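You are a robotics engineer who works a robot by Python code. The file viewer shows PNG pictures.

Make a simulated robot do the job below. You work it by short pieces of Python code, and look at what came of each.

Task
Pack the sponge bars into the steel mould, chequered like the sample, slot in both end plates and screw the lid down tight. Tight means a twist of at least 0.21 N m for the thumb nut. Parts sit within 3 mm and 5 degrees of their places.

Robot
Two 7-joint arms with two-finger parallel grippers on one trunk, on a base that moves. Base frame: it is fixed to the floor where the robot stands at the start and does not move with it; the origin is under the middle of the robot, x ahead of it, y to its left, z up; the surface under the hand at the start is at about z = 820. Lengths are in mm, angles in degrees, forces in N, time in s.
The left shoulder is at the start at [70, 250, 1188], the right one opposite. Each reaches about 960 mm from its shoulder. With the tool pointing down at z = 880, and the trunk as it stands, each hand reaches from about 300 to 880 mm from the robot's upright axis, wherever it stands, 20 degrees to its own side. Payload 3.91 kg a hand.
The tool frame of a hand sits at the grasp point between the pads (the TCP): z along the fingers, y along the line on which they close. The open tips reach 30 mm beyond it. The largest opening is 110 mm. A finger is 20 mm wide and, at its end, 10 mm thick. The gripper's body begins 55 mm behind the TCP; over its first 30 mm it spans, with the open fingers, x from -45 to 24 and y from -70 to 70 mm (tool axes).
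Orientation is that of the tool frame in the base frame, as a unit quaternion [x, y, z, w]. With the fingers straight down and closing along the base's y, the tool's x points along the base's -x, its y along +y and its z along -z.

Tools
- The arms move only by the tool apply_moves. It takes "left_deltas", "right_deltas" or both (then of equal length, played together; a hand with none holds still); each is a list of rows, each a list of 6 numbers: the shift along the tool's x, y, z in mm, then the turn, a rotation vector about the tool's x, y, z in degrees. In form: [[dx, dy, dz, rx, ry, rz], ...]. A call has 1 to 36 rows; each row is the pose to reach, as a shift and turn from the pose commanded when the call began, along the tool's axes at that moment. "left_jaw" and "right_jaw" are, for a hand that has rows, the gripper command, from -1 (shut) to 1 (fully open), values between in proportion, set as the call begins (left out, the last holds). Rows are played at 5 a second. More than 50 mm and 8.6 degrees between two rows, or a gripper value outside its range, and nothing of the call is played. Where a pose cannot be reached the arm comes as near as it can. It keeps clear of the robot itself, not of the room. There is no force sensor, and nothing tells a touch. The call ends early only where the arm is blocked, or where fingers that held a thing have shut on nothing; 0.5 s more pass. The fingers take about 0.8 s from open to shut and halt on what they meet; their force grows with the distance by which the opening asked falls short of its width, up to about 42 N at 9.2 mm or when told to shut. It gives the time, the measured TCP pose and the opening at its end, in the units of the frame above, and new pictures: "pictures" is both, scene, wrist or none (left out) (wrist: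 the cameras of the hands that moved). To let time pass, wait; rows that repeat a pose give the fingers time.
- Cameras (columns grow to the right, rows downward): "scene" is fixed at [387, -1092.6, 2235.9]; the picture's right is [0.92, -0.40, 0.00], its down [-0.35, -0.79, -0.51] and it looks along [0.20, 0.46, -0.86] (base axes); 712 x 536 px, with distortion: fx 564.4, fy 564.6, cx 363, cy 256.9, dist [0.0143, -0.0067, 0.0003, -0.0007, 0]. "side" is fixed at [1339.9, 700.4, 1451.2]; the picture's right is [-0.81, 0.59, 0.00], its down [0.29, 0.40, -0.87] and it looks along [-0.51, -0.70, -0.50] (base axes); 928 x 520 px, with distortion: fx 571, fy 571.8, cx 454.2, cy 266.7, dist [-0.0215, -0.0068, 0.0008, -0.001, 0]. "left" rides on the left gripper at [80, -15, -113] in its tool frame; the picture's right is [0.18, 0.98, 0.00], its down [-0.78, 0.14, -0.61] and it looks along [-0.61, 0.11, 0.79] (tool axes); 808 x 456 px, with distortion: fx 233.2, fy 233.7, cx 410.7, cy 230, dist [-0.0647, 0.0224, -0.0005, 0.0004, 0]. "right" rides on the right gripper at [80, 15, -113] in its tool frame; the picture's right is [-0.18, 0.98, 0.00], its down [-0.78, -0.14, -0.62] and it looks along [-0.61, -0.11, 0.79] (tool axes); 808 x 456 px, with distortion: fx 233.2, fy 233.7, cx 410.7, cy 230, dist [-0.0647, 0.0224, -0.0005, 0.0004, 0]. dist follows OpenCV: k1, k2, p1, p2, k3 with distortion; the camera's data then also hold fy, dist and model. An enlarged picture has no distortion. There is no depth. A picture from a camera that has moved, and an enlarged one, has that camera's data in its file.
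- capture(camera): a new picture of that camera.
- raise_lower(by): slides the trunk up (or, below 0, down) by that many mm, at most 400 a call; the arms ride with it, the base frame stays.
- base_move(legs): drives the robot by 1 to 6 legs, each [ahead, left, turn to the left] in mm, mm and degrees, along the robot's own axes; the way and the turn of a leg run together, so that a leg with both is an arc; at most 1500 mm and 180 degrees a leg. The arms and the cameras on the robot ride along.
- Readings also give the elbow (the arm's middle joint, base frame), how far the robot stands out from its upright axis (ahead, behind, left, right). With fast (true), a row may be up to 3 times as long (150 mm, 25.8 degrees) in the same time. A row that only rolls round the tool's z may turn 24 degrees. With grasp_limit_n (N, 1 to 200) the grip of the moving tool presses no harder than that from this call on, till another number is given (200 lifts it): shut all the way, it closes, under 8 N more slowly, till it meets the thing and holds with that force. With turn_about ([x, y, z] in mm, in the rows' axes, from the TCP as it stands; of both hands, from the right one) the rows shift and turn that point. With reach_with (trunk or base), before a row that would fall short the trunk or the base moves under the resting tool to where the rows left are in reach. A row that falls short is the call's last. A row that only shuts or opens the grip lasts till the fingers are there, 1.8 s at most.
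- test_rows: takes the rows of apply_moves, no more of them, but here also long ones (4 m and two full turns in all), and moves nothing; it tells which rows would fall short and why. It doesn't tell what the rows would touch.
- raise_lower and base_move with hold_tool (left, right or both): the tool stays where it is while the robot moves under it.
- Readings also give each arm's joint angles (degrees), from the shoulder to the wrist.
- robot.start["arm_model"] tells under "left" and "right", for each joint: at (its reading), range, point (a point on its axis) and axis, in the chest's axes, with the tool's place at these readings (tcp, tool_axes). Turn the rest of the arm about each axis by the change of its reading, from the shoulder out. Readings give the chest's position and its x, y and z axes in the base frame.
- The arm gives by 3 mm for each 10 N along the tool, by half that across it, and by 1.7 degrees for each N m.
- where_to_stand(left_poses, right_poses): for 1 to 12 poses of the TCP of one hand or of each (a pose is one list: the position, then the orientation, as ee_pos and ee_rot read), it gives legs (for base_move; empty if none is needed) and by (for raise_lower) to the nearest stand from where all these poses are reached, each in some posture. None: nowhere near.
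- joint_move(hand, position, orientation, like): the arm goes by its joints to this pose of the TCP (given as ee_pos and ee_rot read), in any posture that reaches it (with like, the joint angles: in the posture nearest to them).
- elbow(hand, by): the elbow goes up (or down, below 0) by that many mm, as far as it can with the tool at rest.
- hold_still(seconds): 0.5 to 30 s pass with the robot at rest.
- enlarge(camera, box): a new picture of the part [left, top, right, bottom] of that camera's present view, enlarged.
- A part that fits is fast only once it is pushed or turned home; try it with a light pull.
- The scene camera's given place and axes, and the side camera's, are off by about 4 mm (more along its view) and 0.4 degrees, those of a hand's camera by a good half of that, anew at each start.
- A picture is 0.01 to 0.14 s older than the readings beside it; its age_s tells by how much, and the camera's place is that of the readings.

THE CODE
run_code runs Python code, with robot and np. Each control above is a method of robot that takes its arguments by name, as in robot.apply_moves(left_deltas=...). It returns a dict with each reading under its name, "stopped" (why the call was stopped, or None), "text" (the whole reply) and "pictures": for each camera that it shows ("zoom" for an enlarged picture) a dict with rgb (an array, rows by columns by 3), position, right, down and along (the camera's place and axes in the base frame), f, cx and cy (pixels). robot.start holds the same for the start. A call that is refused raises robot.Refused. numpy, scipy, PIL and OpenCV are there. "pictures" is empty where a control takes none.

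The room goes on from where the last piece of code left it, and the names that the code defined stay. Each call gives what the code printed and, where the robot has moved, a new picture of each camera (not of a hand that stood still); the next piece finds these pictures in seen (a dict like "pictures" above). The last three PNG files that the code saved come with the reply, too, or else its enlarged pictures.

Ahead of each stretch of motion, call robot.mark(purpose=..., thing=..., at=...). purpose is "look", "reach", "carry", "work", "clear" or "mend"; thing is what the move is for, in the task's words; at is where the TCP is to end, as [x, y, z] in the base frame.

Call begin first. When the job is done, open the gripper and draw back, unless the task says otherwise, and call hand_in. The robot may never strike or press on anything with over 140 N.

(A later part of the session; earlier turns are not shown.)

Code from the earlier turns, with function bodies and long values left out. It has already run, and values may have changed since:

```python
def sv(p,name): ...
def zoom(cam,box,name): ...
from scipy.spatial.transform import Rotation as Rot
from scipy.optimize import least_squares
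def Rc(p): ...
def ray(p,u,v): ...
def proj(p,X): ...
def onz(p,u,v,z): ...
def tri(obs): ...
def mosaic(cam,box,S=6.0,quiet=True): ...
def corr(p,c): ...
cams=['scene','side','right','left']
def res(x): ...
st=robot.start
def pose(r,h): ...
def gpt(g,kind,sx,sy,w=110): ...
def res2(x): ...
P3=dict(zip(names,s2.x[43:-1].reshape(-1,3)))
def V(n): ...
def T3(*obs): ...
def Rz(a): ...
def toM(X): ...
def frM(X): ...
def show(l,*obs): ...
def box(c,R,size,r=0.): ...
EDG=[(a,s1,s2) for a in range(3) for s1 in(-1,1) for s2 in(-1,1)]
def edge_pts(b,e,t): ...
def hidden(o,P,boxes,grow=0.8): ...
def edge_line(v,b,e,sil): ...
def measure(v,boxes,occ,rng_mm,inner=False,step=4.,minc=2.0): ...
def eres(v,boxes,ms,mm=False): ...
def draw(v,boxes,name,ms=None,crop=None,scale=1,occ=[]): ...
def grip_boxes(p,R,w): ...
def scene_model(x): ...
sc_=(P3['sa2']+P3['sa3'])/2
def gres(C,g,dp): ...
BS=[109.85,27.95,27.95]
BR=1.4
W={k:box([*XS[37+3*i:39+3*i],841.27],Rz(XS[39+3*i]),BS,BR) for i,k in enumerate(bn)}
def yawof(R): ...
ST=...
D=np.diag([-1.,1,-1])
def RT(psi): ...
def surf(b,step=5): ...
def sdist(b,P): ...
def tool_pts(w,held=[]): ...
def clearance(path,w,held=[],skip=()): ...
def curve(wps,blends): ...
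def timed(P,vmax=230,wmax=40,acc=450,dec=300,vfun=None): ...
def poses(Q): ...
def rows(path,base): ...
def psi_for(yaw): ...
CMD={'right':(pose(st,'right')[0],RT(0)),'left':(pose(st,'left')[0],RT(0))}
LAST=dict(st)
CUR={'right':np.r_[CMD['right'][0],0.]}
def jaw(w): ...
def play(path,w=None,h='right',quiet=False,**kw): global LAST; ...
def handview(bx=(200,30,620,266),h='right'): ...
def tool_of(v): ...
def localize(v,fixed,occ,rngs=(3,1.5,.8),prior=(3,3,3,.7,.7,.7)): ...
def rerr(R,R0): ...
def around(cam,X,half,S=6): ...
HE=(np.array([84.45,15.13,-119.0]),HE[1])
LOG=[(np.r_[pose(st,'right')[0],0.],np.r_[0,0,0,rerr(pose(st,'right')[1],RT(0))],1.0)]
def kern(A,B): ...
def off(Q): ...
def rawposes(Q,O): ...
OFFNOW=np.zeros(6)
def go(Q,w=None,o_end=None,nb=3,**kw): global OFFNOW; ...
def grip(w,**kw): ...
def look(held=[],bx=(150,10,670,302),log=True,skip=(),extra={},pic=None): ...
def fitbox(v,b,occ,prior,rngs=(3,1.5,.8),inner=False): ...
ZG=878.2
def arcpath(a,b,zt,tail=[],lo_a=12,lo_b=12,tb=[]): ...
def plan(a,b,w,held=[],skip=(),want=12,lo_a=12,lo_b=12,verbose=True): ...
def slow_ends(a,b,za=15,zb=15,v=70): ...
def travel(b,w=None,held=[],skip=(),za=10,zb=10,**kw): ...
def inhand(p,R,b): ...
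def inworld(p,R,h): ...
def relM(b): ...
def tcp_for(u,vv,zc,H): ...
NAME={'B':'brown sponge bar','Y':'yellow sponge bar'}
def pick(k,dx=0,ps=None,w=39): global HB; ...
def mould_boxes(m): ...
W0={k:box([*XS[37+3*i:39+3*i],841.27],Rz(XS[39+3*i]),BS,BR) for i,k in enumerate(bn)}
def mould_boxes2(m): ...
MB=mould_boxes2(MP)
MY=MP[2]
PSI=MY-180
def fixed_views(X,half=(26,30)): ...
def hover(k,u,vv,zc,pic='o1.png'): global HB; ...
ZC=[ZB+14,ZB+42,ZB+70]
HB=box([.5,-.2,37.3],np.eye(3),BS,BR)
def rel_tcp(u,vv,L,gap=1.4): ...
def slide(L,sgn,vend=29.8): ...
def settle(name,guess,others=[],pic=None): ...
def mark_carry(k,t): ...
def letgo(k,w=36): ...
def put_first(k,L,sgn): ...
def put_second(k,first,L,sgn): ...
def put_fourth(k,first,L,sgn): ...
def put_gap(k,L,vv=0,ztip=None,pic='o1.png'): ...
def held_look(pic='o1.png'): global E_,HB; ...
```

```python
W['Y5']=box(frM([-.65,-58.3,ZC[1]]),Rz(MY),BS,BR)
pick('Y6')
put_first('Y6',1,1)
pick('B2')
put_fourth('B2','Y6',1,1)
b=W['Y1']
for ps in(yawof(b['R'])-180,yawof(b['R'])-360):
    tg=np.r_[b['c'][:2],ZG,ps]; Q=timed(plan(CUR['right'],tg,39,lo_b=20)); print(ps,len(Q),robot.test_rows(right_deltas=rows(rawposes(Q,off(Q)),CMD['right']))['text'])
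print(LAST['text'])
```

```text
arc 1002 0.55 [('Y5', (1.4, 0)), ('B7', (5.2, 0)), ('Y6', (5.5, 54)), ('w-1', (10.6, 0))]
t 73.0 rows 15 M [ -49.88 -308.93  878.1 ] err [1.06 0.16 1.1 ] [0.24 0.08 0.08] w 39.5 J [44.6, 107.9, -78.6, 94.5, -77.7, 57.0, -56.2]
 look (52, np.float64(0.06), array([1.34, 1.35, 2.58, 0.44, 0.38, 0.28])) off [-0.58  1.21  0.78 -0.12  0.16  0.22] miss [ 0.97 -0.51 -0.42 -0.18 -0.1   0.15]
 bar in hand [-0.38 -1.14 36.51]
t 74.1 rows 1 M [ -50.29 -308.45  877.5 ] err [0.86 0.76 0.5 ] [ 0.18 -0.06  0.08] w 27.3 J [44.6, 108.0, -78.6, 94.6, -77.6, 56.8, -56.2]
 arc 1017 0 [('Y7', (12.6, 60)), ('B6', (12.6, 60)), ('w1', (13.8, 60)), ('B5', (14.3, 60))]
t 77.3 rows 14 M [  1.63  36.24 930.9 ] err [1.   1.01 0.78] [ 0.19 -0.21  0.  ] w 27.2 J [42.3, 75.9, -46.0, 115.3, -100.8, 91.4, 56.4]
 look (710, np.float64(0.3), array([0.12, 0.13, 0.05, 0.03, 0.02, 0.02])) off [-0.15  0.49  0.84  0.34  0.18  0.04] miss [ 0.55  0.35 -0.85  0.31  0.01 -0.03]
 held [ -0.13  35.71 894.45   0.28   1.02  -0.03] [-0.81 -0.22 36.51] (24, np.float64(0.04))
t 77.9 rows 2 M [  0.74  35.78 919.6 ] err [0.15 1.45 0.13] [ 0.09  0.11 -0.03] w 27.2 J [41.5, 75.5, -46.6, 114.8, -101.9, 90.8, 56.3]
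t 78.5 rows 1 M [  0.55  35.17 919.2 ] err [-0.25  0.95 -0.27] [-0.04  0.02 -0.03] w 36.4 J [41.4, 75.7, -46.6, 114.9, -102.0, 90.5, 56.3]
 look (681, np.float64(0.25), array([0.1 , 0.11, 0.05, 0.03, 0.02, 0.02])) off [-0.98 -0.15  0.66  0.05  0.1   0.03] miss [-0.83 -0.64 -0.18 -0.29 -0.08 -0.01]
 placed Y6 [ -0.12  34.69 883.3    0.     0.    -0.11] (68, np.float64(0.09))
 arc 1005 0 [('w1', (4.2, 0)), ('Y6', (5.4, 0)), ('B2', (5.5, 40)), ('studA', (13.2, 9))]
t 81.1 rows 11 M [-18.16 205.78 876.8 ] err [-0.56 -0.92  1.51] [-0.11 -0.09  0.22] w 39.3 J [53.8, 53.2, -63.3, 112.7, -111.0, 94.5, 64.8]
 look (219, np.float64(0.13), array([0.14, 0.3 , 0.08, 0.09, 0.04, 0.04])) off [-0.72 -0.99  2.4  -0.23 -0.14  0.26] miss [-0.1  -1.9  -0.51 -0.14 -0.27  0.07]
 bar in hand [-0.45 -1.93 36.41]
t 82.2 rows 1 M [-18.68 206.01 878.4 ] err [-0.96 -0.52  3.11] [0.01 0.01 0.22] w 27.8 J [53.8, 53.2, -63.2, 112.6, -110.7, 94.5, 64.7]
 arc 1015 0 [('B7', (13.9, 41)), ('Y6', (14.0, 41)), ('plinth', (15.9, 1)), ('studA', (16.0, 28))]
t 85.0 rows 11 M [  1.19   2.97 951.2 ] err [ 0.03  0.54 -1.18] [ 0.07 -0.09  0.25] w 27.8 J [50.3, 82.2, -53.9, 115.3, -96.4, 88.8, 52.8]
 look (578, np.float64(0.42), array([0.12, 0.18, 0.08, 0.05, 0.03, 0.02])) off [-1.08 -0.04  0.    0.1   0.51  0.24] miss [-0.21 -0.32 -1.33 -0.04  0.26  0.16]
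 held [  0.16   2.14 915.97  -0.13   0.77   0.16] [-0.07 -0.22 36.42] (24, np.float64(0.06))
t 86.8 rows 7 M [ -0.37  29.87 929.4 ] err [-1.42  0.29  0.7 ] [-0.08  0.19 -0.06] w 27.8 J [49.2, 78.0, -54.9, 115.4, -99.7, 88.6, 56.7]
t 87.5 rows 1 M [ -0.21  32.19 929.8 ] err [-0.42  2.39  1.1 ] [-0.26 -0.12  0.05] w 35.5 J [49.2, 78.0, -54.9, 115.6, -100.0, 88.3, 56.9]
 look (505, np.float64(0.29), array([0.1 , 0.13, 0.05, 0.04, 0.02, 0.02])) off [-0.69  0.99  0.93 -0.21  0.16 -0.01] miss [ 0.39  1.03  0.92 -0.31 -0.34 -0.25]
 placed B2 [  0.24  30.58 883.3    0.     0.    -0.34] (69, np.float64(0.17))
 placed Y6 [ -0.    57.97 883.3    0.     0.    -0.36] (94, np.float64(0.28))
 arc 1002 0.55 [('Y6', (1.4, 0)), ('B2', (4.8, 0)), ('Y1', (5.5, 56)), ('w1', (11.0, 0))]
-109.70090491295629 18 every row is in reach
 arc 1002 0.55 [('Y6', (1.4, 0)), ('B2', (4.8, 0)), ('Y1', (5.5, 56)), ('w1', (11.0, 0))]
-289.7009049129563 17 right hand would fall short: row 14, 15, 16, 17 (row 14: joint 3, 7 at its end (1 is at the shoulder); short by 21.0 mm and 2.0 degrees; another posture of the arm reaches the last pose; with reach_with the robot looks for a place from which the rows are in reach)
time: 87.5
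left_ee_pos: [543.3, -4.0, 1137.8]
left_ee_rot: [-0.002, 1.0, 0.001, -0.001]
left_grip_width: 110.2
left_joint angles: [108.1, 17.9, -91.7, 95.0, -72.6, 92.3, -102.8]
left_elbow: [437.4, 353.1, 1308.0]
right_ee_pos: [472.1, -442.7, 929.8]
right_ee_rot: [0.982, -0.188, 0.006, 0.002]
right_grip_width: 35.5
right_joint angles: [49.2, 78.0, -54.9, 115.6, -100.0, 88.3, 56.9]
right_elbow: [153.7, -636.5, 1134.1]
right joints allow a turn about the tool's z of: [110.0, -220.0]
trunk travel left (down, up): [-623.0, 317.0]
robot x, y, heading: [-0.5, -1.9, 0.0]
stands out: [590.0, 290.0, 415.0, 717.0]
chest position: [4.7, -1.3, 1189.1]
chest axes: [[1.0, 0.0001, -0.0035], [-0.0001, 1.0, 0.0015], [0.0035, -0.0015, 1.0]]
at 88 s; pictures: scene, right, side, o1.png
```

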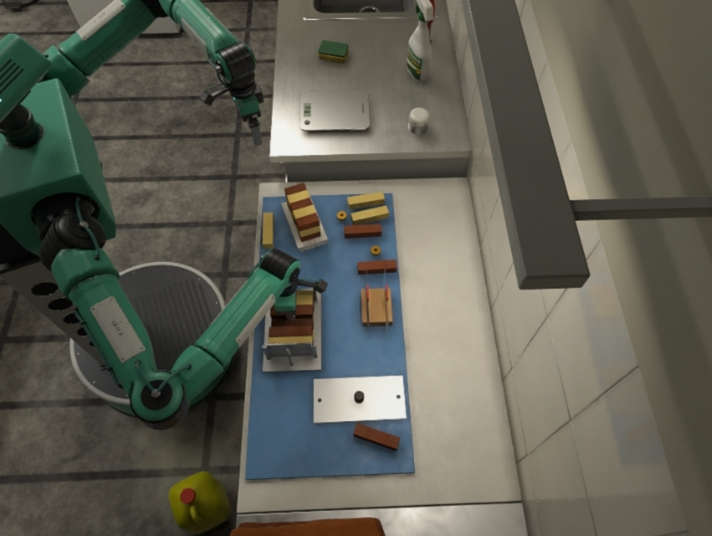

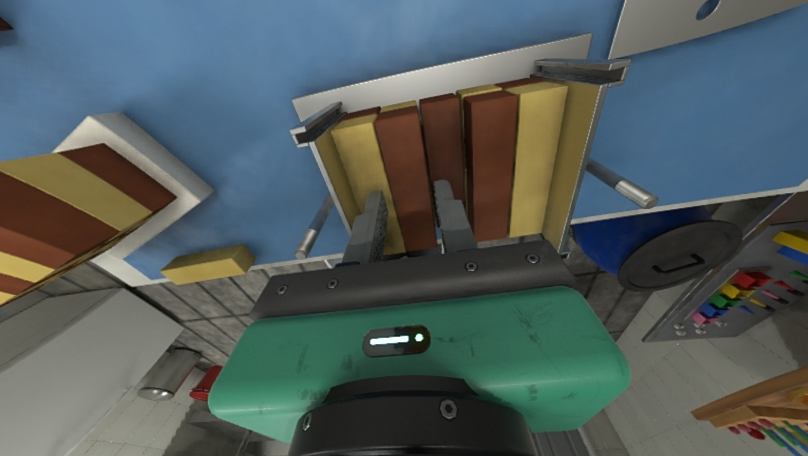

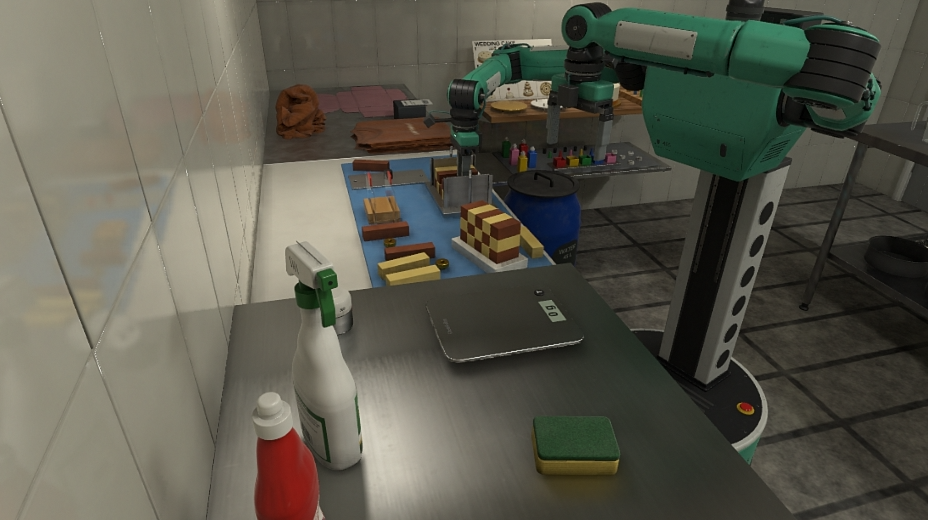

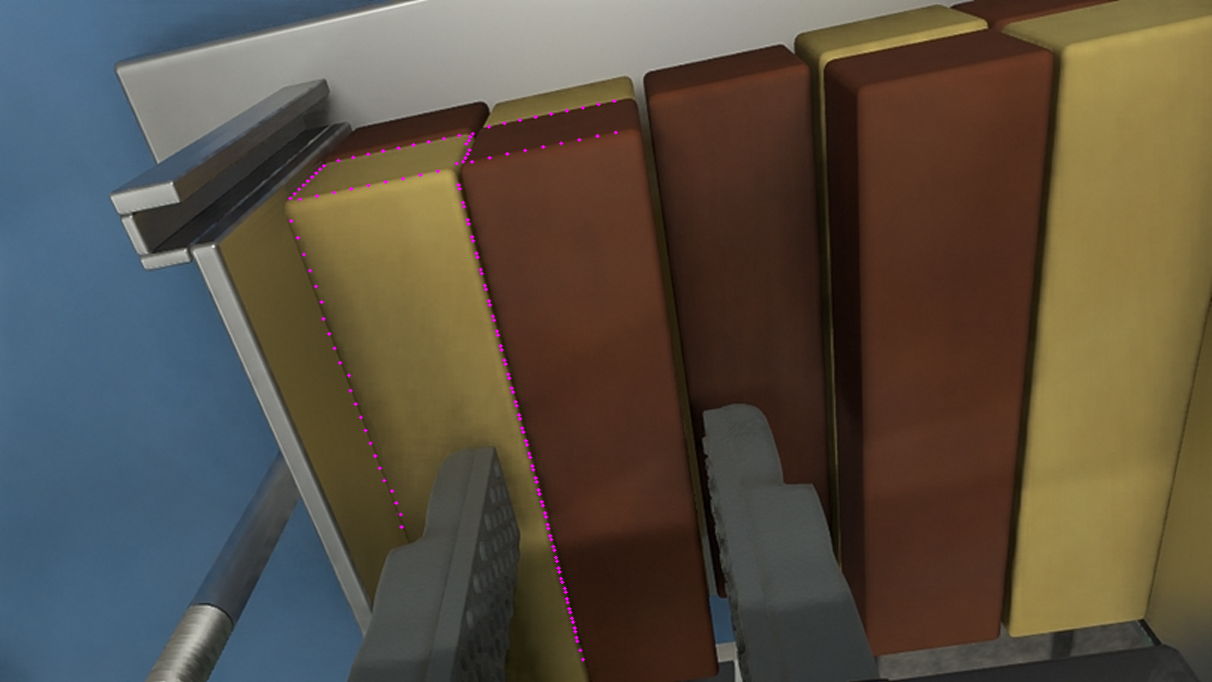

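```python
pick('Y1',ps=yawof(W['Y1']['R'])-180)
put_gap('Y1',1,0.2)
```

```text
arc 1002 0.55 [('Y6', (1.4, 0)), ('B2', (4.8, 0)), ('Y1', (5.5, 56)), ('w1', (11.0, 0))]
t 91.4 rows 18 M [-80.72 313.88 877.7 ] err [-1.2  -0.49  2.11] [-0.14  0.13 -0.08] w 38.6 J [64.1, 40.3, -77.3, 114.2, -109.8, 93.7, 1.0]
 look (51, np.float64(0.05), array([1.31, 1.36, 2.64, 0.44, 0.37, 0.27])) off [-1.52  0.02  3.36 -0.3  -0.02 -0.01] miss [-1.26 -0.09  0.75 -0.13  0.01 -0.18]
 bar in hand [ 0.6   1.13 37.68]
t 92.6 rows 1 M [-80.88 315.1  877.7 ] err [-0.9   0.71  2.11] [ 0.11  0.17 -0.08] w 27.7 J [64.1, 40.2, -77.2, 114.0, -109.6, 93.6, 0.8]
 arc 1016 0.3 [('B7', (11.9, 57)), ('B2', (12.0, 57)), ('studA', (12.3, 44)), ('sample', (12.6, 0))]
t 96.7 rows 18 M [ -0.81   0.14 952.9 ] err [-1.08  0.54 -1.05] [-0.15 -0.35 -0.08] w 27.7 J [60.9, 83.7, -65.3, 115.7, -95.3, 87.0, 53.1]
 look (436, np.float64(0.49), array([0.23, 0.25, 0.09, 0.07, 0.05, 0.04])) off [-2.23 -2.3   2.28  1.24 -0.91 -0.47] miss [-1.29 -2.63  1.25  1.14 -1.21 -0.57]
 held [  0.16  -1.74 918.57   1.51  -0.21  -0.57] [ 0.53 -0.22 37.68] (24, np.float64(0.06))
t 98.6 rows 6 M [ -0.39   1.27 933.2 ] err [-1.63 -1.15  6.78] [-0.16 -0.29 -0.06] w 34.1 J [59.3, 82.0, -66.3, 114.5, -97.5, 86.9, 53.0]
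 look (385, np.float64(0.51), array([0.34, 0.2 , 0.1 , 0.06, 0.08, 0.05])) off [-1.32 -0.44  7.07 -1.05  0.11  0.12] miss [ 0.91  1.86  4.79 -2.29  1.02  0.58]
 held [ -1.22   0.61 895.85  -2.51   0.24   0.57] [-0.79 -0.22 37.67] (23, np.float64(0.62))
Traceback (most recent call last):
  File "code26", line 3, in <module>
    put_gap('Y1',1,0.2)
    ~~~~~~~^^^^^^^^^^^^
  File "code23", line 8, in put_gap
    if abs(relM(inworld(CMD['right'][0]+E_[:3],RT(PSI),HB))[2]-(t[2]-37.3))>2.5: raise RuntimeError('not down')
                                                                                 ^^^^^^^^^^^^^^^^^^^^^^^^^^^^^^
RuntimeError: not down
at 99 s; pictures: scene, right, side, 250_zoom.png, 254_zoom.png, 256_zoom.png
```

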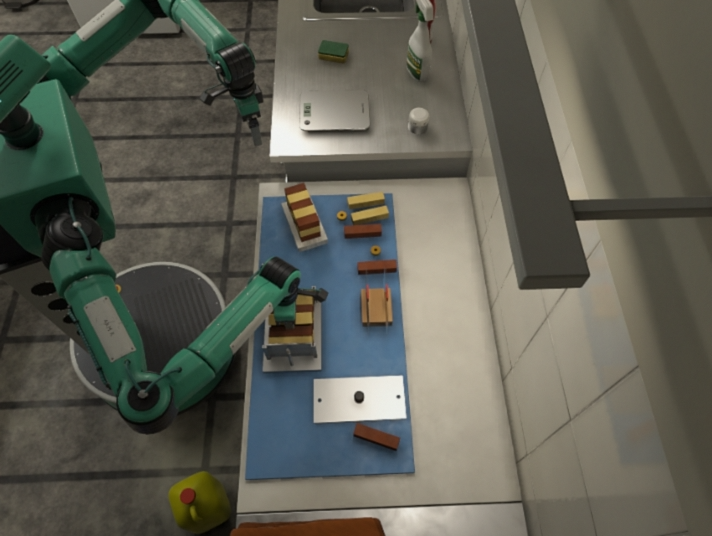

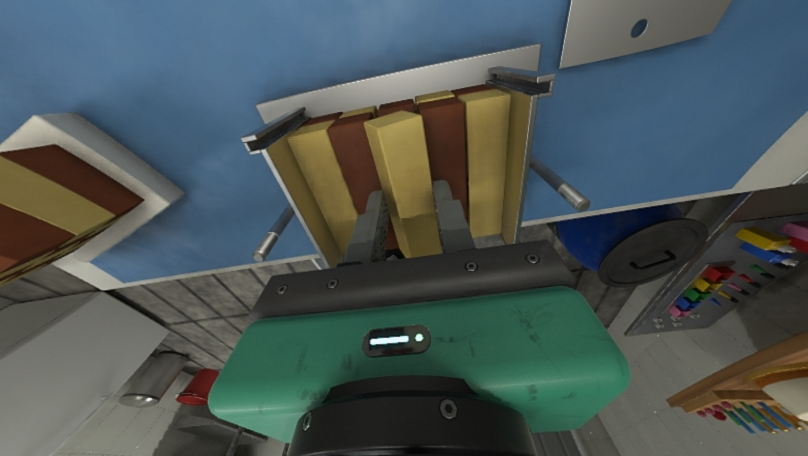

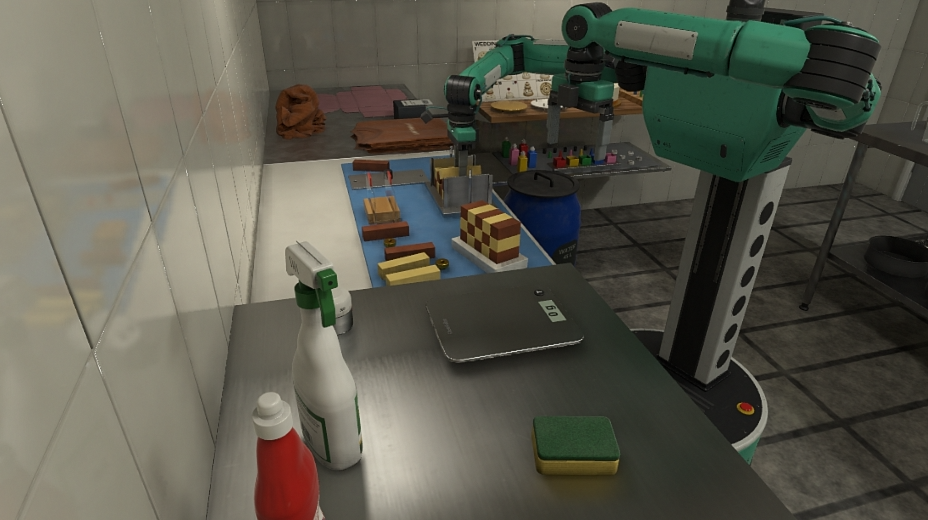

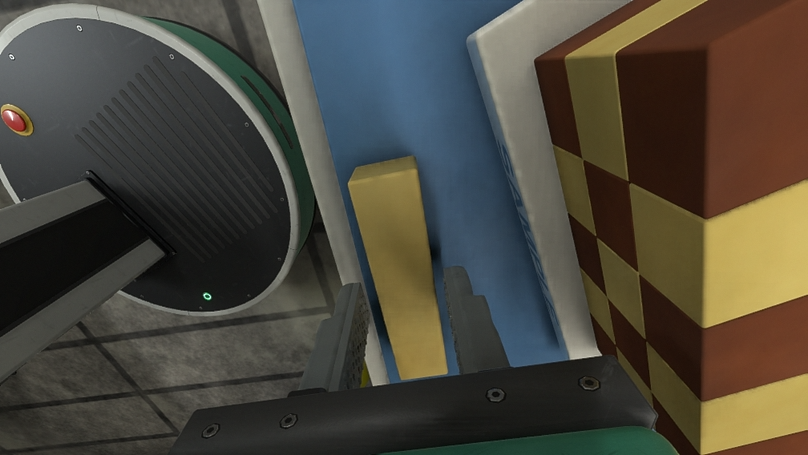

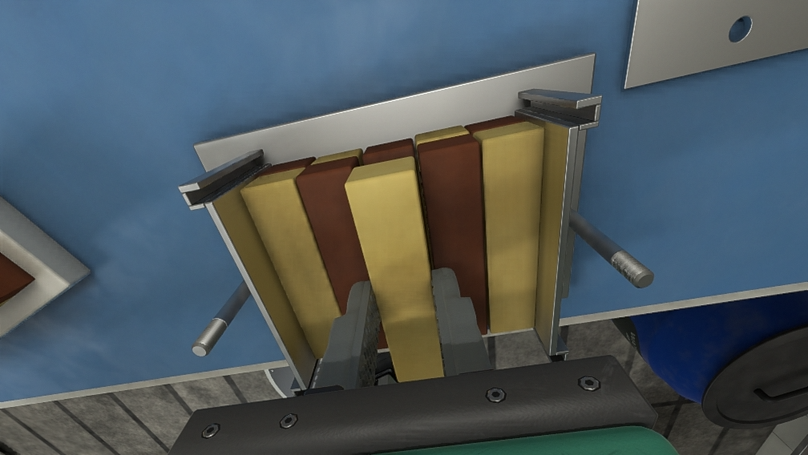

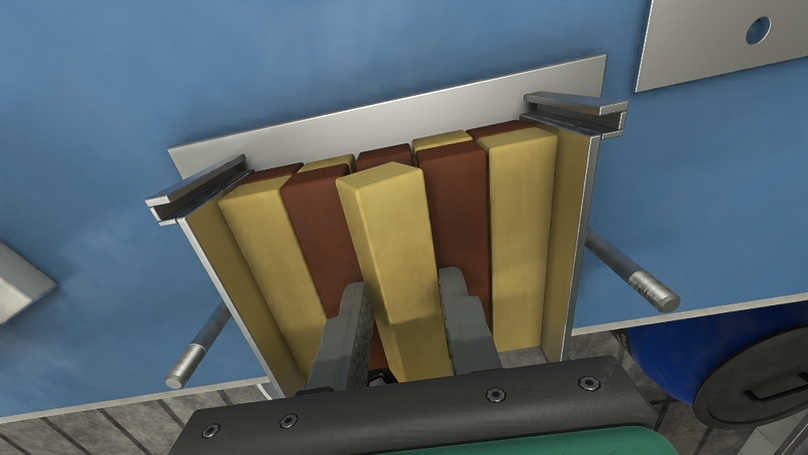

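```python
LOG=LOG[:-2]
BAD=handview((150,10,670,302)); BADZ=handview((300,85,520,268))
def fit_flat(b,name,edges=None,free=(1,1,1,1,1,1,1),rngs=(2.5,1.2,.8),occ=None,views=None,inner=False):
    x0=np.r_[b['c'][:2],b['c'][2]+b['h'][2],yawof(b['R']),2*b['h']]; x=x0.copy()
    def mk(x):
        q=box([x[0],x[1],x[2]-x[6]/2],Rz(x[3]),x[4:],b['r'])
        if edges: q['edges']=edges
        return {name:q}
    vs=views or [V(c) for c in cams]
    for rng in rngs:
        ms=[measure(v,mk(x),occ,rng,step=4,inner=inner) for v in vs]
        s=least_squares(lambda x:np.concatenate([eres(v,mk(x),a)/.8 for v,a in zip(vs,ms)]+[(x-x0)/np.array(free)]),x,loss='cauchy',x_scale='jac'); x=s.x
    print(name,toM(np.r_[x[:3]]),x[3]-MY,x[4:],len(s.fun),np.median(abs(s.fun))); return mk(x)[name]
TOPE=[(0,-1,1),(0,1,1),(1,-1,1),(1,1,1)]
g0=grip_boxes(*pose(st,'left'),110)+grip_boxes(*pose(st,'right'),110)
def occ_but(*ks): return g0+[b for k,b in {**W0,**MB,**ST}.items() if k not in ks]
LM={}
LM['lid']=fit_flat(dict(ST['lid'],r=.5,h=np.array([113.7,54.4,2.5])),'lid',occ=occ_but('lid'))
LM['sample']=fit_flat(dict(ST['sample'],h=np.array([30,70,42.]),c=np.r_[sc_[:2],892.6]),'sample',occ=occ_but('sample','plinth'))
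pl=[T3(('scene',277,207),('left',1497,518),('side',1161,742))[0],T3(('scene',379,476),('left',1035,421))[0],T3(('scene',555,418),('side',702,626))[0]]; print(pl)
d=pl[2]-pl[1]
LM['Plinth']=fit_flat(box((pl[0]+pl[2])/2-[0,0,11],Rz(np.degrees(np.arctan2(d[1],d[0]))),[np.linalg.norm(d),np.linalg.norm(pl[0]-pl[1]),22],1.5),'Plinth',occ=occ_but('plinth'))
mc=(P3['matA']+P3['matC'])/2
LM['mat']=fit_flat(box([mc[0],mc[1],825],Rz(MY),[np.linalg.norm(P3['matC']-P3['matB']),np.linalg.norm(P3['matA']-P3['matB']),4],1),'mat',occ=occ_but())
ST['lid'],ST['sample'],ST['plinth']=LM['lid'],LM['sample'],LM['Plinth']
sv(BADZ,'o2.png'); sv(around('side',frM([30,0,900]),24),'o3.png')
```

```text
lid [ 168.84 -190.01  832.55] 0.4028010372911872 [227.66 109.07   1.11] 347 0.14176420410677792
sample [ 24.96 339.34 934.99] 18.538780993833274 [ 59.56 139.38  83.57] 441 0.18530699991728738
[array([566.13, -79.11, 849.23]), array([ 559.83, -248.53,  849.74]), array([ 648.64, -252.08,  850.49])]
Plinth [ 24.93 339.29 851.09] 18.528656272290895 [ 89.76 169.75  23.32] 252 0.1119833336273679
mat [ 94.94  40.23 827.1 ] -0.0038339139817580303 [399.5  818.55   0.28] 1376 0.41133657662165035
at 99 s; pictures: o2.png, o3.png
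```

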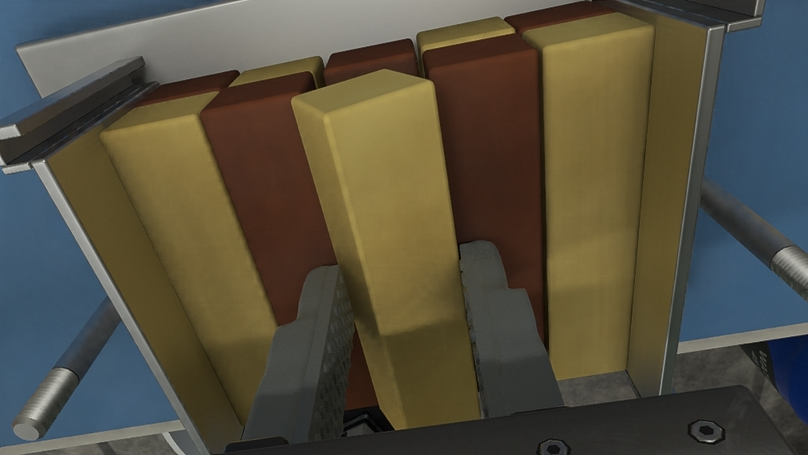

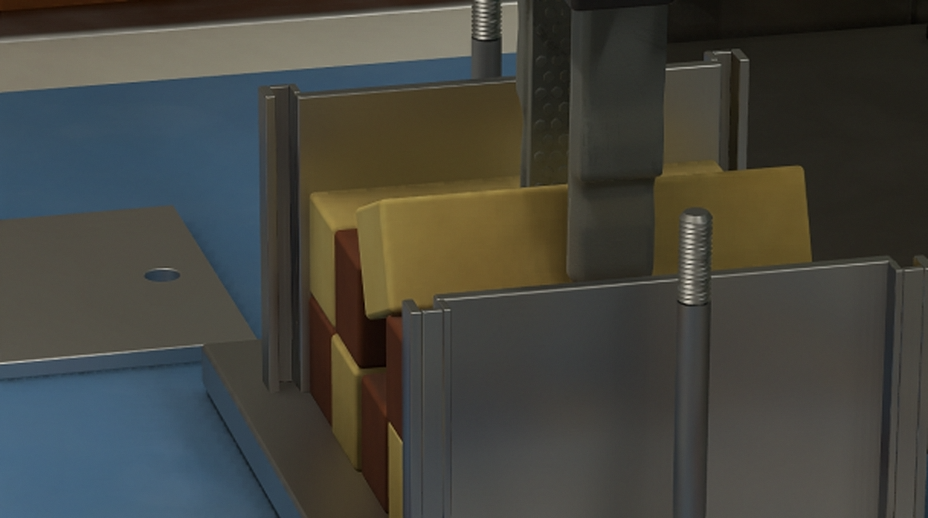

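```python
LM['lid']=dict(LM['lid'],c=np.r_[LM['lid']['c'][:2],830.55],h=np.r_[LM['lid']['h'][:2],2.],edges=TOPE,inner=True,r=.3)
LM['mat']=dict(LM['mat'],c=np.r_[LM['mat']['c'][:2],826.6],h=np.r_[LM['mat']['h'][:2],.5],r=.3,grow=-.2)
def inmould(b): q=toM(b['c']); return abs(q[0])<30 and abs(q[1])<75
def setcam(v,p,R):
    v=dict(v,position=p+R@HE[0]); v['right'],v['down'],v['along']=(R@HE[1]).T; return v
def look(held=[],bx=(90,5,700,330),log=True,skip=(),extra={},pic=None,p_guess=None,check=True):
    v=handview(bx); w=LAST['right_grip_width']
    o=off(CUR['right'])[0]; pe=CMD['right'][0]+o[:3]; Re=Rot.from_rotvec(np.radians(o[3:])).as_matrix()@CMD['right'][1]
    pr=(pose(LAST,'right')[0]+tool_of(v)[0])/2+[-.3,0,.5]
    pe=(pe+pr)/2 if p_guess is None else pr
    fx={k:b for k,b in {**W,**MB,**LM,**extra}.items() if k not in skip and not(k in W and inmould(b))}
    occ=[b for k,b in ST.items() if k not in skip and k not in('lid','sample','plinth')]+[dict(b,grow=2) for b in W.values() if inmould(b)]+grip_boxes(pe,Re,w)+[dict(b,c=pe+Re@b['c'],R=Re@b['R'],grow=2.5) for b in held]
    def cam(c): return setcam(v,pe+c[:3],Rot.from_rotvec(np.radians(c[3:])).as_matrix()@Re)
    c=np.zeros(6)
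    for rng,pri in((3.5,.01),(2,.05),(1.2,.2),(.7,.3)):
        ms=[m for m in measure(cam(c),fx,occ,rng,step=4) if m[0][0]!='p' or m[0][1]=='o']
        if rng>1.5: ms=[m for m in ms if m[0][0] not in 'pw']
        s=least_squares(lambda c:np.r_[eres(cam(c),fx,ms)/(.3*rng/.7),c/np.r_[2,2,2,pri,pri,pri]],c,loss='cauchy' if rng<3 else 'soft_l1'); c=s.x
    sd=np.sqrt(np.diag(np.linalg.inv(s.jac.T@s.jac))); v2=cam(c); p,R=tool_of(v2); e=np.r_[p-CMD['right'][0],rerr(R,CMD['right'][1])]
    med=np.median(abs(s.fun))*.3
    print(' look n',len(s.fun),'res %.2f sd %.2f'%(med,sd[:3].max()),'miss',e-OFFNOW,'vs readings',p-pr,rerr(R,pose(LAST,'right')[1]))
    if pic: draw(v2,fx,pic,ms,scale=1.5,occ=occ)
    if check and (np.abs(p-pr).max()>2.3 or np.abs(rerr(R,pose(LAST,'right')[1])).max()>.65): raise RuntimeError('picture and readings disagree')
    if log: LOG.append((CUR['right'].copy(),e,.35+sd[:3].max()))
    return v2,p,R,e
v,p,R,e=look([dict(HB,h=HB['h']+4)],log=False,pic='o1.png',p_guess=1,check=False); print(toM(p),rerr(R,RT(PSI)),e)
vz=setcam(BADZ,p,R); vs=fixed_views(frM([0,0,890]),(26,24))
best=None
for roll in(12,18,24):
  for z in(902,905,908):
    b=box(frM([0,0.5,z]),Rz(MY)@Rot.from_euler('x',roll,degrees=True).as_matrix(),BS,BR)
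    b2,ms,info=fitbox([vz,vs[1]],b,grip_boxes(p,R,34)+list(MB.values())+[dict(x,grow=0) for x in W.values()],(3,3,3,8,3,2),inner=True); print(roll,z,relM(b2),info[:2])
    if best is None or info[1]<best[0]: best=(info[1],b2,ms)
draw(vz,{**W,'b':best[1]},'o2.png',best[2],scale=1.5);draw(vs[1],{**W,**MB,'b':best[1]},'o3.png');
```

```text
look n 410 res 0.14 sd 0.05 miss [ 0.66  0.46  5.87 -1.41  0.97  0.48] vs readings [ 0.98 -0.21  0.85] [-0.01  0.36  0.07]
[ -0.08   0.65 934.57] [-1.41  0.97  0.48] [-1.57 -1.84  8.14 -0.17  0.06  0.01]
12 902 [  0.12   1.31 905.24  22.8   -0.1    0.5 ] (173, np.float64(0.29))
12 905 [  0.09   1.31 905.18  22.94  -0.06   0.52] (187, np.float64(0.34))
12 908 [  0.31   1.12 906.52  22.57   0.45   0.53] (124, np.float64(0.15))
18 902 [  0.25   1.16 906.02  22.81   1.13   0.55] (177, np.float64(0.33))
18 905 [  0.09   1.31 905.18  22.94  -0.07   0.52] (188, np.float64(0.35))
18 908 [  0.09   1.31 905.18  22.95  -0.06   0.52] (188, np.float64(0.35))
24 902 [  0.09   1.31 905.18  22.95  -0.06   0.53] (189, np.float64(0.35))
24 905 [  0.09   1.31 905.18  22.95  -0.06   0.53] (189, np.float64(0.34))
24 908 [  0.09   1.31 905.18  22.95  -0.06   0.53] (189, np.float64(0.35))
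at 99 s; pictures: o1.png, o2.png, o3.png
```

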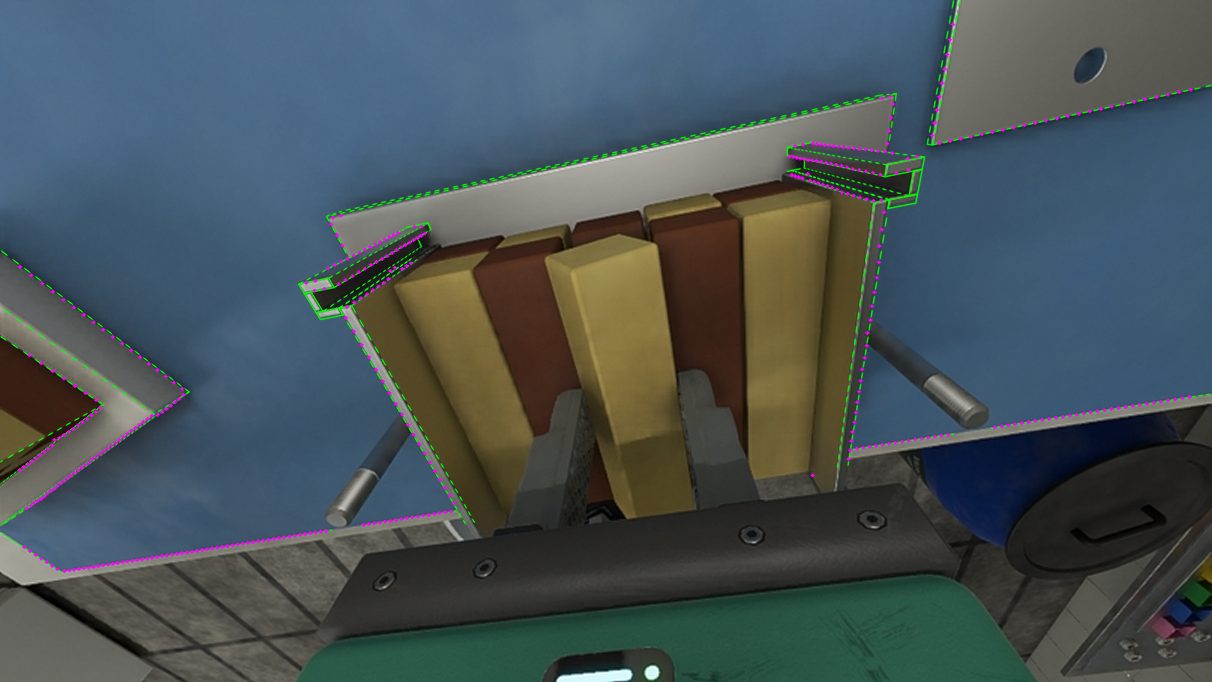

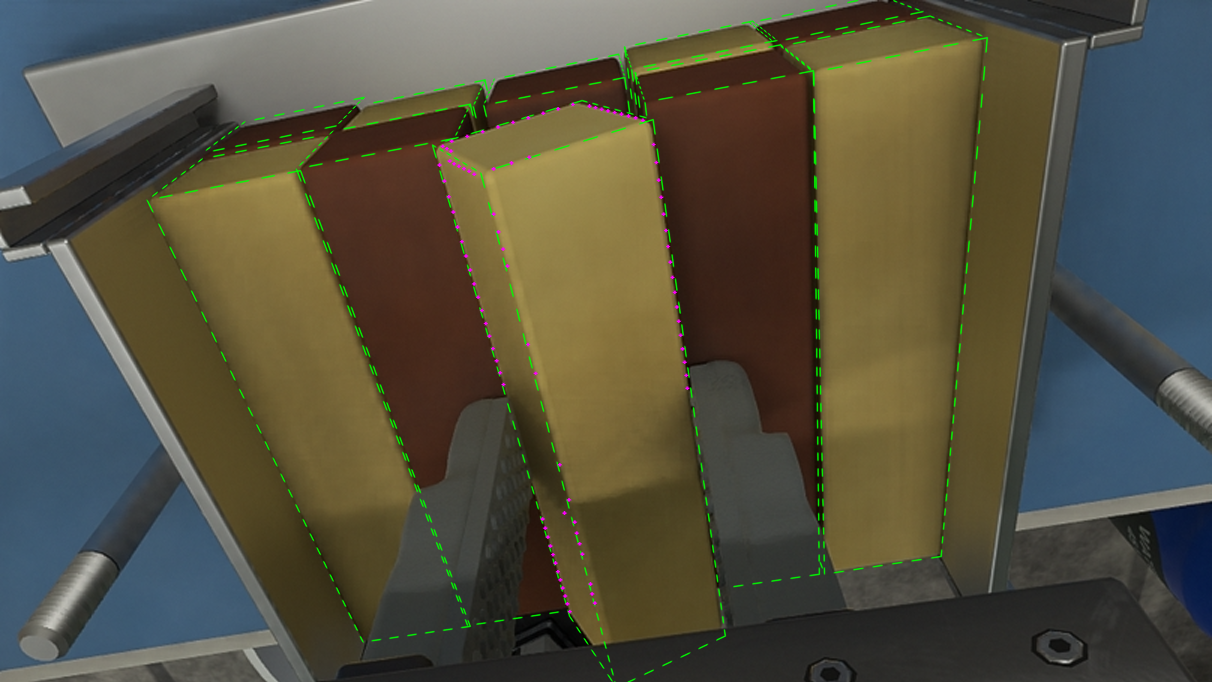

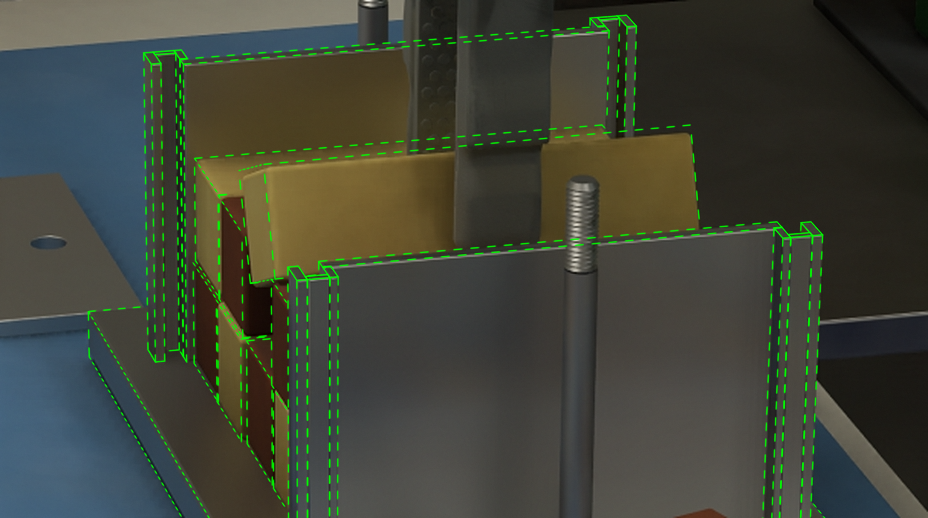

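```python
HB=inhand(p,R,b2)
t=np.r_[frM([0,0.2,956]),PSI]
robot.mark(purpose='mend',thing='yellow sponge bar',at=t[:3].round(1).tolist())
go([t-[0,0,18,0],t-[0,0,12,0],t-[0,0,5,0],t],o_end=off(t)[0],nb=2)
v,p,R,e=look([dict(HB,h=HB['h']+4)],pic='o1.png')
vz=setcam(handview((300,85,520,268)),p,R); vs=fixed_views(frM([0,0,900]),(26,24))
for roll in(0,8,16,23):
    b=inworld(p,R,HB); b['R']=Rz(MY)@Rot.from_euler('x',roll,degrees=True).as_matrix()
    b2,ms,info=fitbox([vz,vs[1]],b,grip_boxes(p,R,LAST['right_grip_width'])+list(MB.values()),(3,3,3,8,3,2),inner=True); print(roll,relM(b2),inhand(p,R,b2)['c'],info[:2])
sv(vz,'o2.png');sv(vs[1],'o3.png')
```

```text
t 99.8 rows 4 M [ -0.55   0.03 957.3 ] err [-1.51  0.37  2.32] [ 0.14 -0.05  0.04] w 23.9 J [60.5, 83.5, -64.4, 115.5, -94.9, 87.6, 52.8]
time: 99.8
left_ee_pos: [541.2, -3.6, 1138.3]
left_ee_rot: [-0.002, 1.0, 0.001, -0.001]
left_grip_width: 110.2
left_joint angles: [108.3, 17.9, -91.6, 94.8, -72.4, 92.5, -102.8]
left_elbow: [436.7, 351.5, 1308.0]
right_ee_pos: [460.0, -472.5, 957.3]
right_ee_rot: [0.982, -0.187, 0.003, -0.001]
right_grip_width: 23.9
right_joint angles: [60.5, 83.5, -64.4, 115.5, -94.9, 87.6, 52.8]
right_elbow: [128.0, -645.9, 1163.8]
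right joints allow a turn about the tool's z of: [120.0, -220.0]
trunk travel left (down, up): [-622.0, 318.0]
robot x, y, heading: [-0.5, -1.9, 0.0]
stands out: [590.0, 290.0, 415.0, 721.0]
chest position: [4.3, -1.3, 1186.5]
chest axes: [[1.0, 0.0, -0.0034], [0.0, 1.0, 0.0016], [0.0034, -0.0016, 1.0]]
stopped in row 4 (right hand): the held thing left the tool; the commanded pose is now the measured one
Traceback (most recent call last):
  File "code29", line 5, in <module>
    go([t-[0,0,18,0],t-[0,0,12,0],t-[0,0,5,0],t],o_end=off(t)[0],nb=2)
    ~~^^^^^^^^^^^^^^^^^^^^^^^^^^^^^^^^^^^^^^^^^^^^^^^^^^^^^^^^^^^^^^^^
  File "code16", line 18, in go
    try: return play(path,w,**kw)
                ~~~~^^^^^^^^^^^^^
  File "code14", line 11, in play
    if r['stopped']: print(r['text']); raise RuntimeError(r['stopped'])
                                       ^^^^^^^^^^^^^^^^^^^^^^^^^^^^^^^^
RuntimeError: stopped in row 4 (right hand): the held thing left the tool; the commanded pose is now the measured one
at 100 s; pictures: scene, right, side
```

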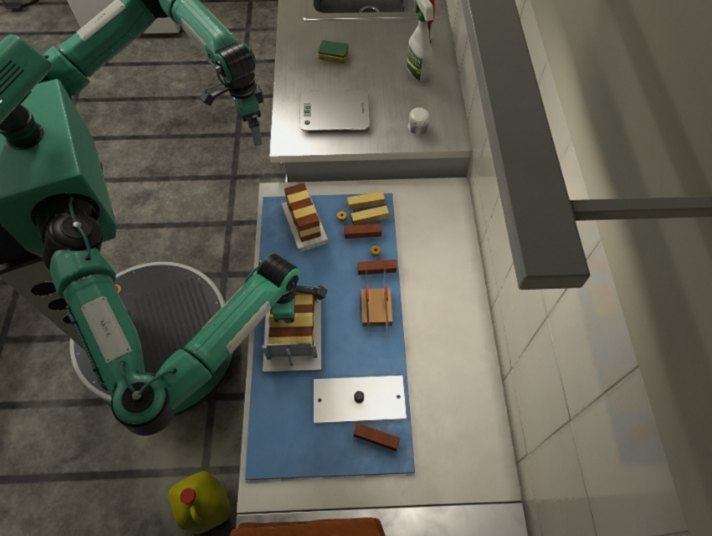

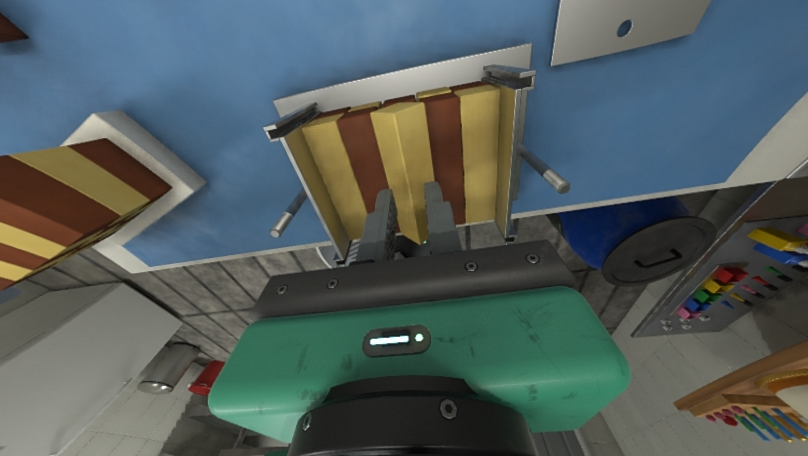

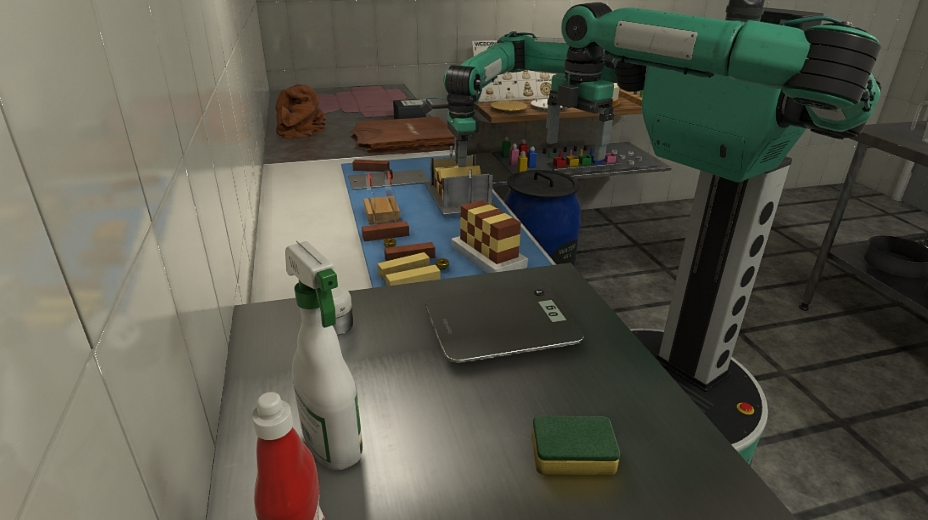

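```python
def resync(p,R):
    global OFFNOW,LOG
    ps=yawof(R@D); ps=CUR['right'][3]+(ps-CUR['right'][3]+180)%360-180
    CUR['right']=np.r_[p,ps]; CMD['right']=(p.copy(),R.copy()); OFFNOW=np.r_[0,0,0,-rerr(R,RT(ps))]; LOG=[(CUR['right'].copy(),np.zeros(6),1.5)]
v,p,R,e=look([box([0,0,55],np.eye(3),[114,42,42])],pic='o1.png',log=False); print(toM(p),rerr(R,RT(PSI)))
resync(p,R)
vz=setcam(handview((300,75,520,258)),p,R); vs=fixed_views(frM([0,0,895]),(26,24)); best=None
for roll in(35,45,55):
  for z in(899,902):
    b=box(frM([0,0.3,z]),Rz(MY)@Rot.from_euler('x',roll,degrees=True).as_matrix(),BS,BR)
    b2,ms,info=fitbox([vz,vs[1]],b,grip_boxes(p,R,20)+list(MB.values())+[dict(x,grow=0) for x in W.values()],(3,3,3,8,.3,2),inner=True); print(roll,relM(b2),info[:2])
    if best is None or info[1]<best[0]: best=(info[1],b2,ms)
draw(vz,{**W,'b':best[1]},'o2.png',best[2],scale=1.5);sv(vs[1],'o3.png')
```

```text
look n 511 res 0.16 sd 0.06 miss [-0.22 -0.61  1.72  0.23  0.24  0.06] vs readings [0.9  0.22 0.75] [0.18 0.6  0.13]
[  0.02  -0.45 957.72] [0.23 0.24 0.06]
35 [  1.03  -0.68 900.84  40.02   0.09  -0.31] (208, np.float64(0.34))
35 [  1.04  -0.68 900.84  40.01   0.09  -0.31] (207, np.float64(0.34))
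45 [  0.95  -0.71 900.31  43.87   0.1   -0.52] (210, np.float64(0.32))
45 [  0.95  -0.71 900.32  43.87   0.1   -0.52] (210, np.float64(0.33))
55 [  0.95  -0.71 900.31  43.87   0.1   -0.52] (210, np.float64(0.33))
55 [  0.95  -0.71 900.31  43.87   0.1   -0.52] (210, np.float64(0.33))
at 101 s; pictures: o1.png, o2.png, o3.png
```

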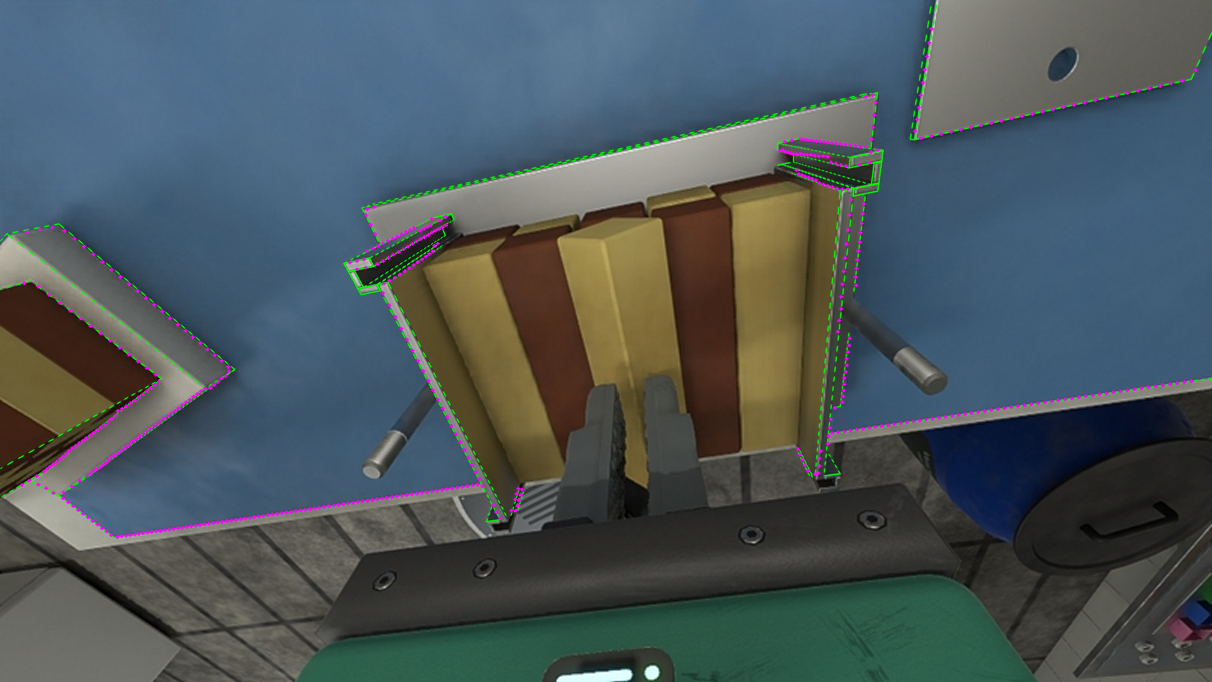

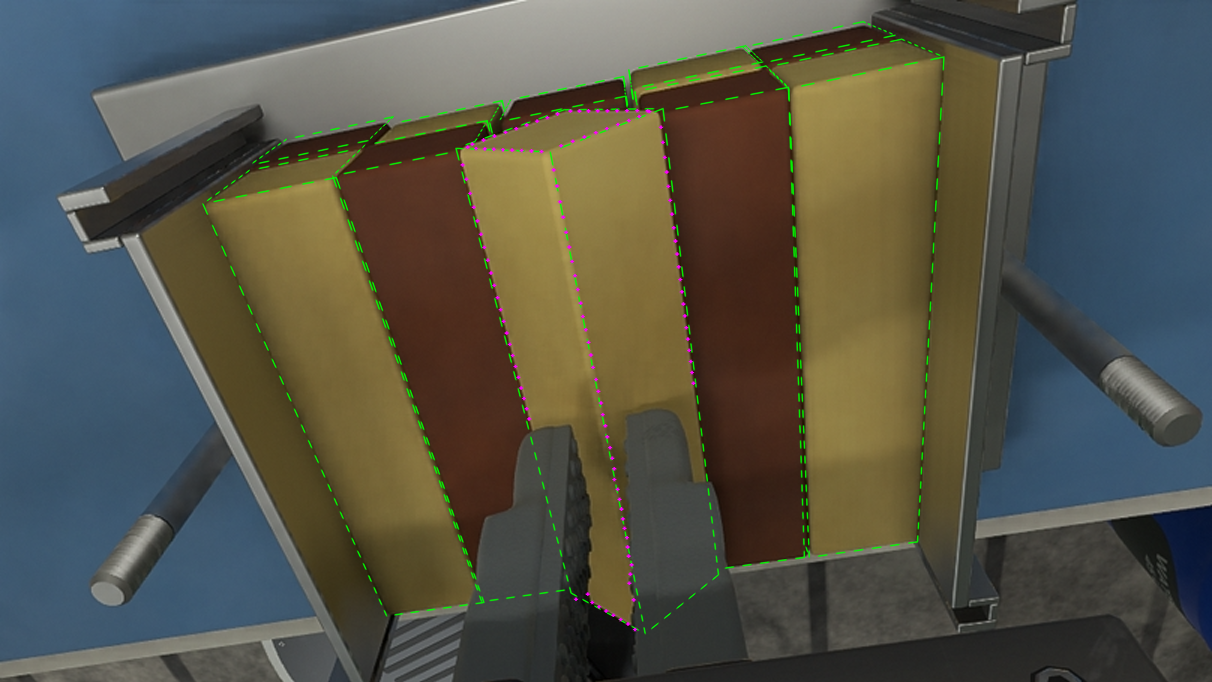

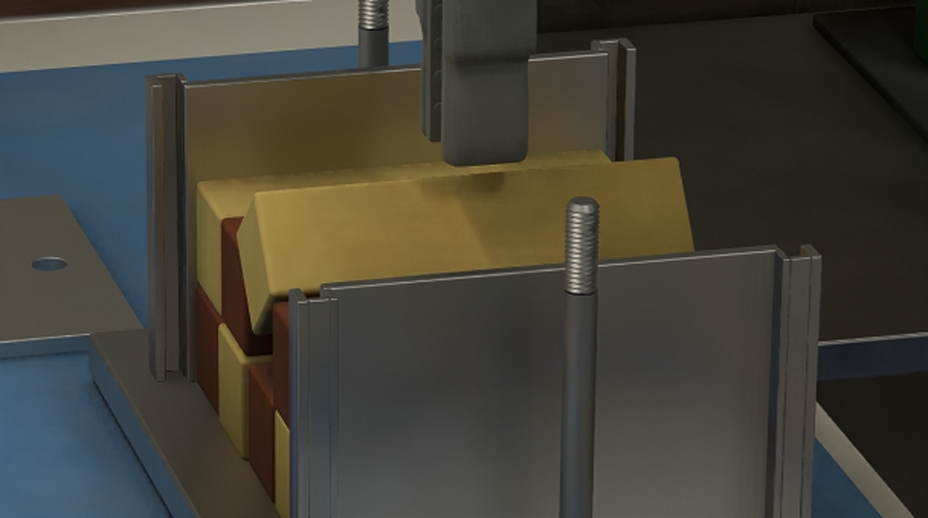

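```python
vs=fixed_views(frM([0,0,915]),(26,18))
B={}
for sg in(-1,1): B['f%d'%sg]=box(p+R@[0,sg*(5+5),17],R,[20,10,26],1.5)
vz=setcam(handview((350,160,470,228)),p,R)
b_,ms,info=fitbox(vz,B['f-1'],[],(.01,5,.01,.01,.01,.01),rngs=(4,2,1)); yy=inhand(p,R,b_)['c'][1]; print(yy)
for sg in(-1,1): B['f%d'%sg]=box(p+R@[0,sg*abs(yy),17],R,[20,10,26],1.5)
b_,ms,info=fitbox(vs[1],B['f-1'],[],(2,.01,2,.01,.01,.01),rngs=(1.5,1)); print(inhand(p,R,b_)['c'],info)
for k in('Y5','B7'):
    b_,ms2,info=fitbox(vs[1],W[k],[best[1]]+list(MB.values())+[dict(x,grow=0) for kk,x in W.items() if kk!=k],(1,.01,1,.01,.01,.01),rngs=(1.5,1),inner=True); print(k,relM(b_),info); ms+=ms2
draw(vs[1],{**B,'Y5':W['Y5']},'o1.png',ms,scale=1.5);draw(vz,B,'o2.png',scale=1.3);
```

```text
-10.267480135842392
[ -0.6  -10.27  18.08] (36, np.float64(0.26), array([0.05, 0.01, 0.06, 0.01, 0.01, 0.01]))
Y5 [ -0.78 -58.3  883.01   0.    -0.    -0.  ] (70, np.float64(0.24), array([0.04, 0.01, 0.03, 0.01, 0.01, 0.01]))
B7 [ -0.61 -29.69 883.05   0.     0.    -0.64] (33, np.float64(0.19), array([0.04, 0.01, 0.08, 0.01, 0.01, 0.01]))
at 101 s; pictures: o1.png, o2.png
```

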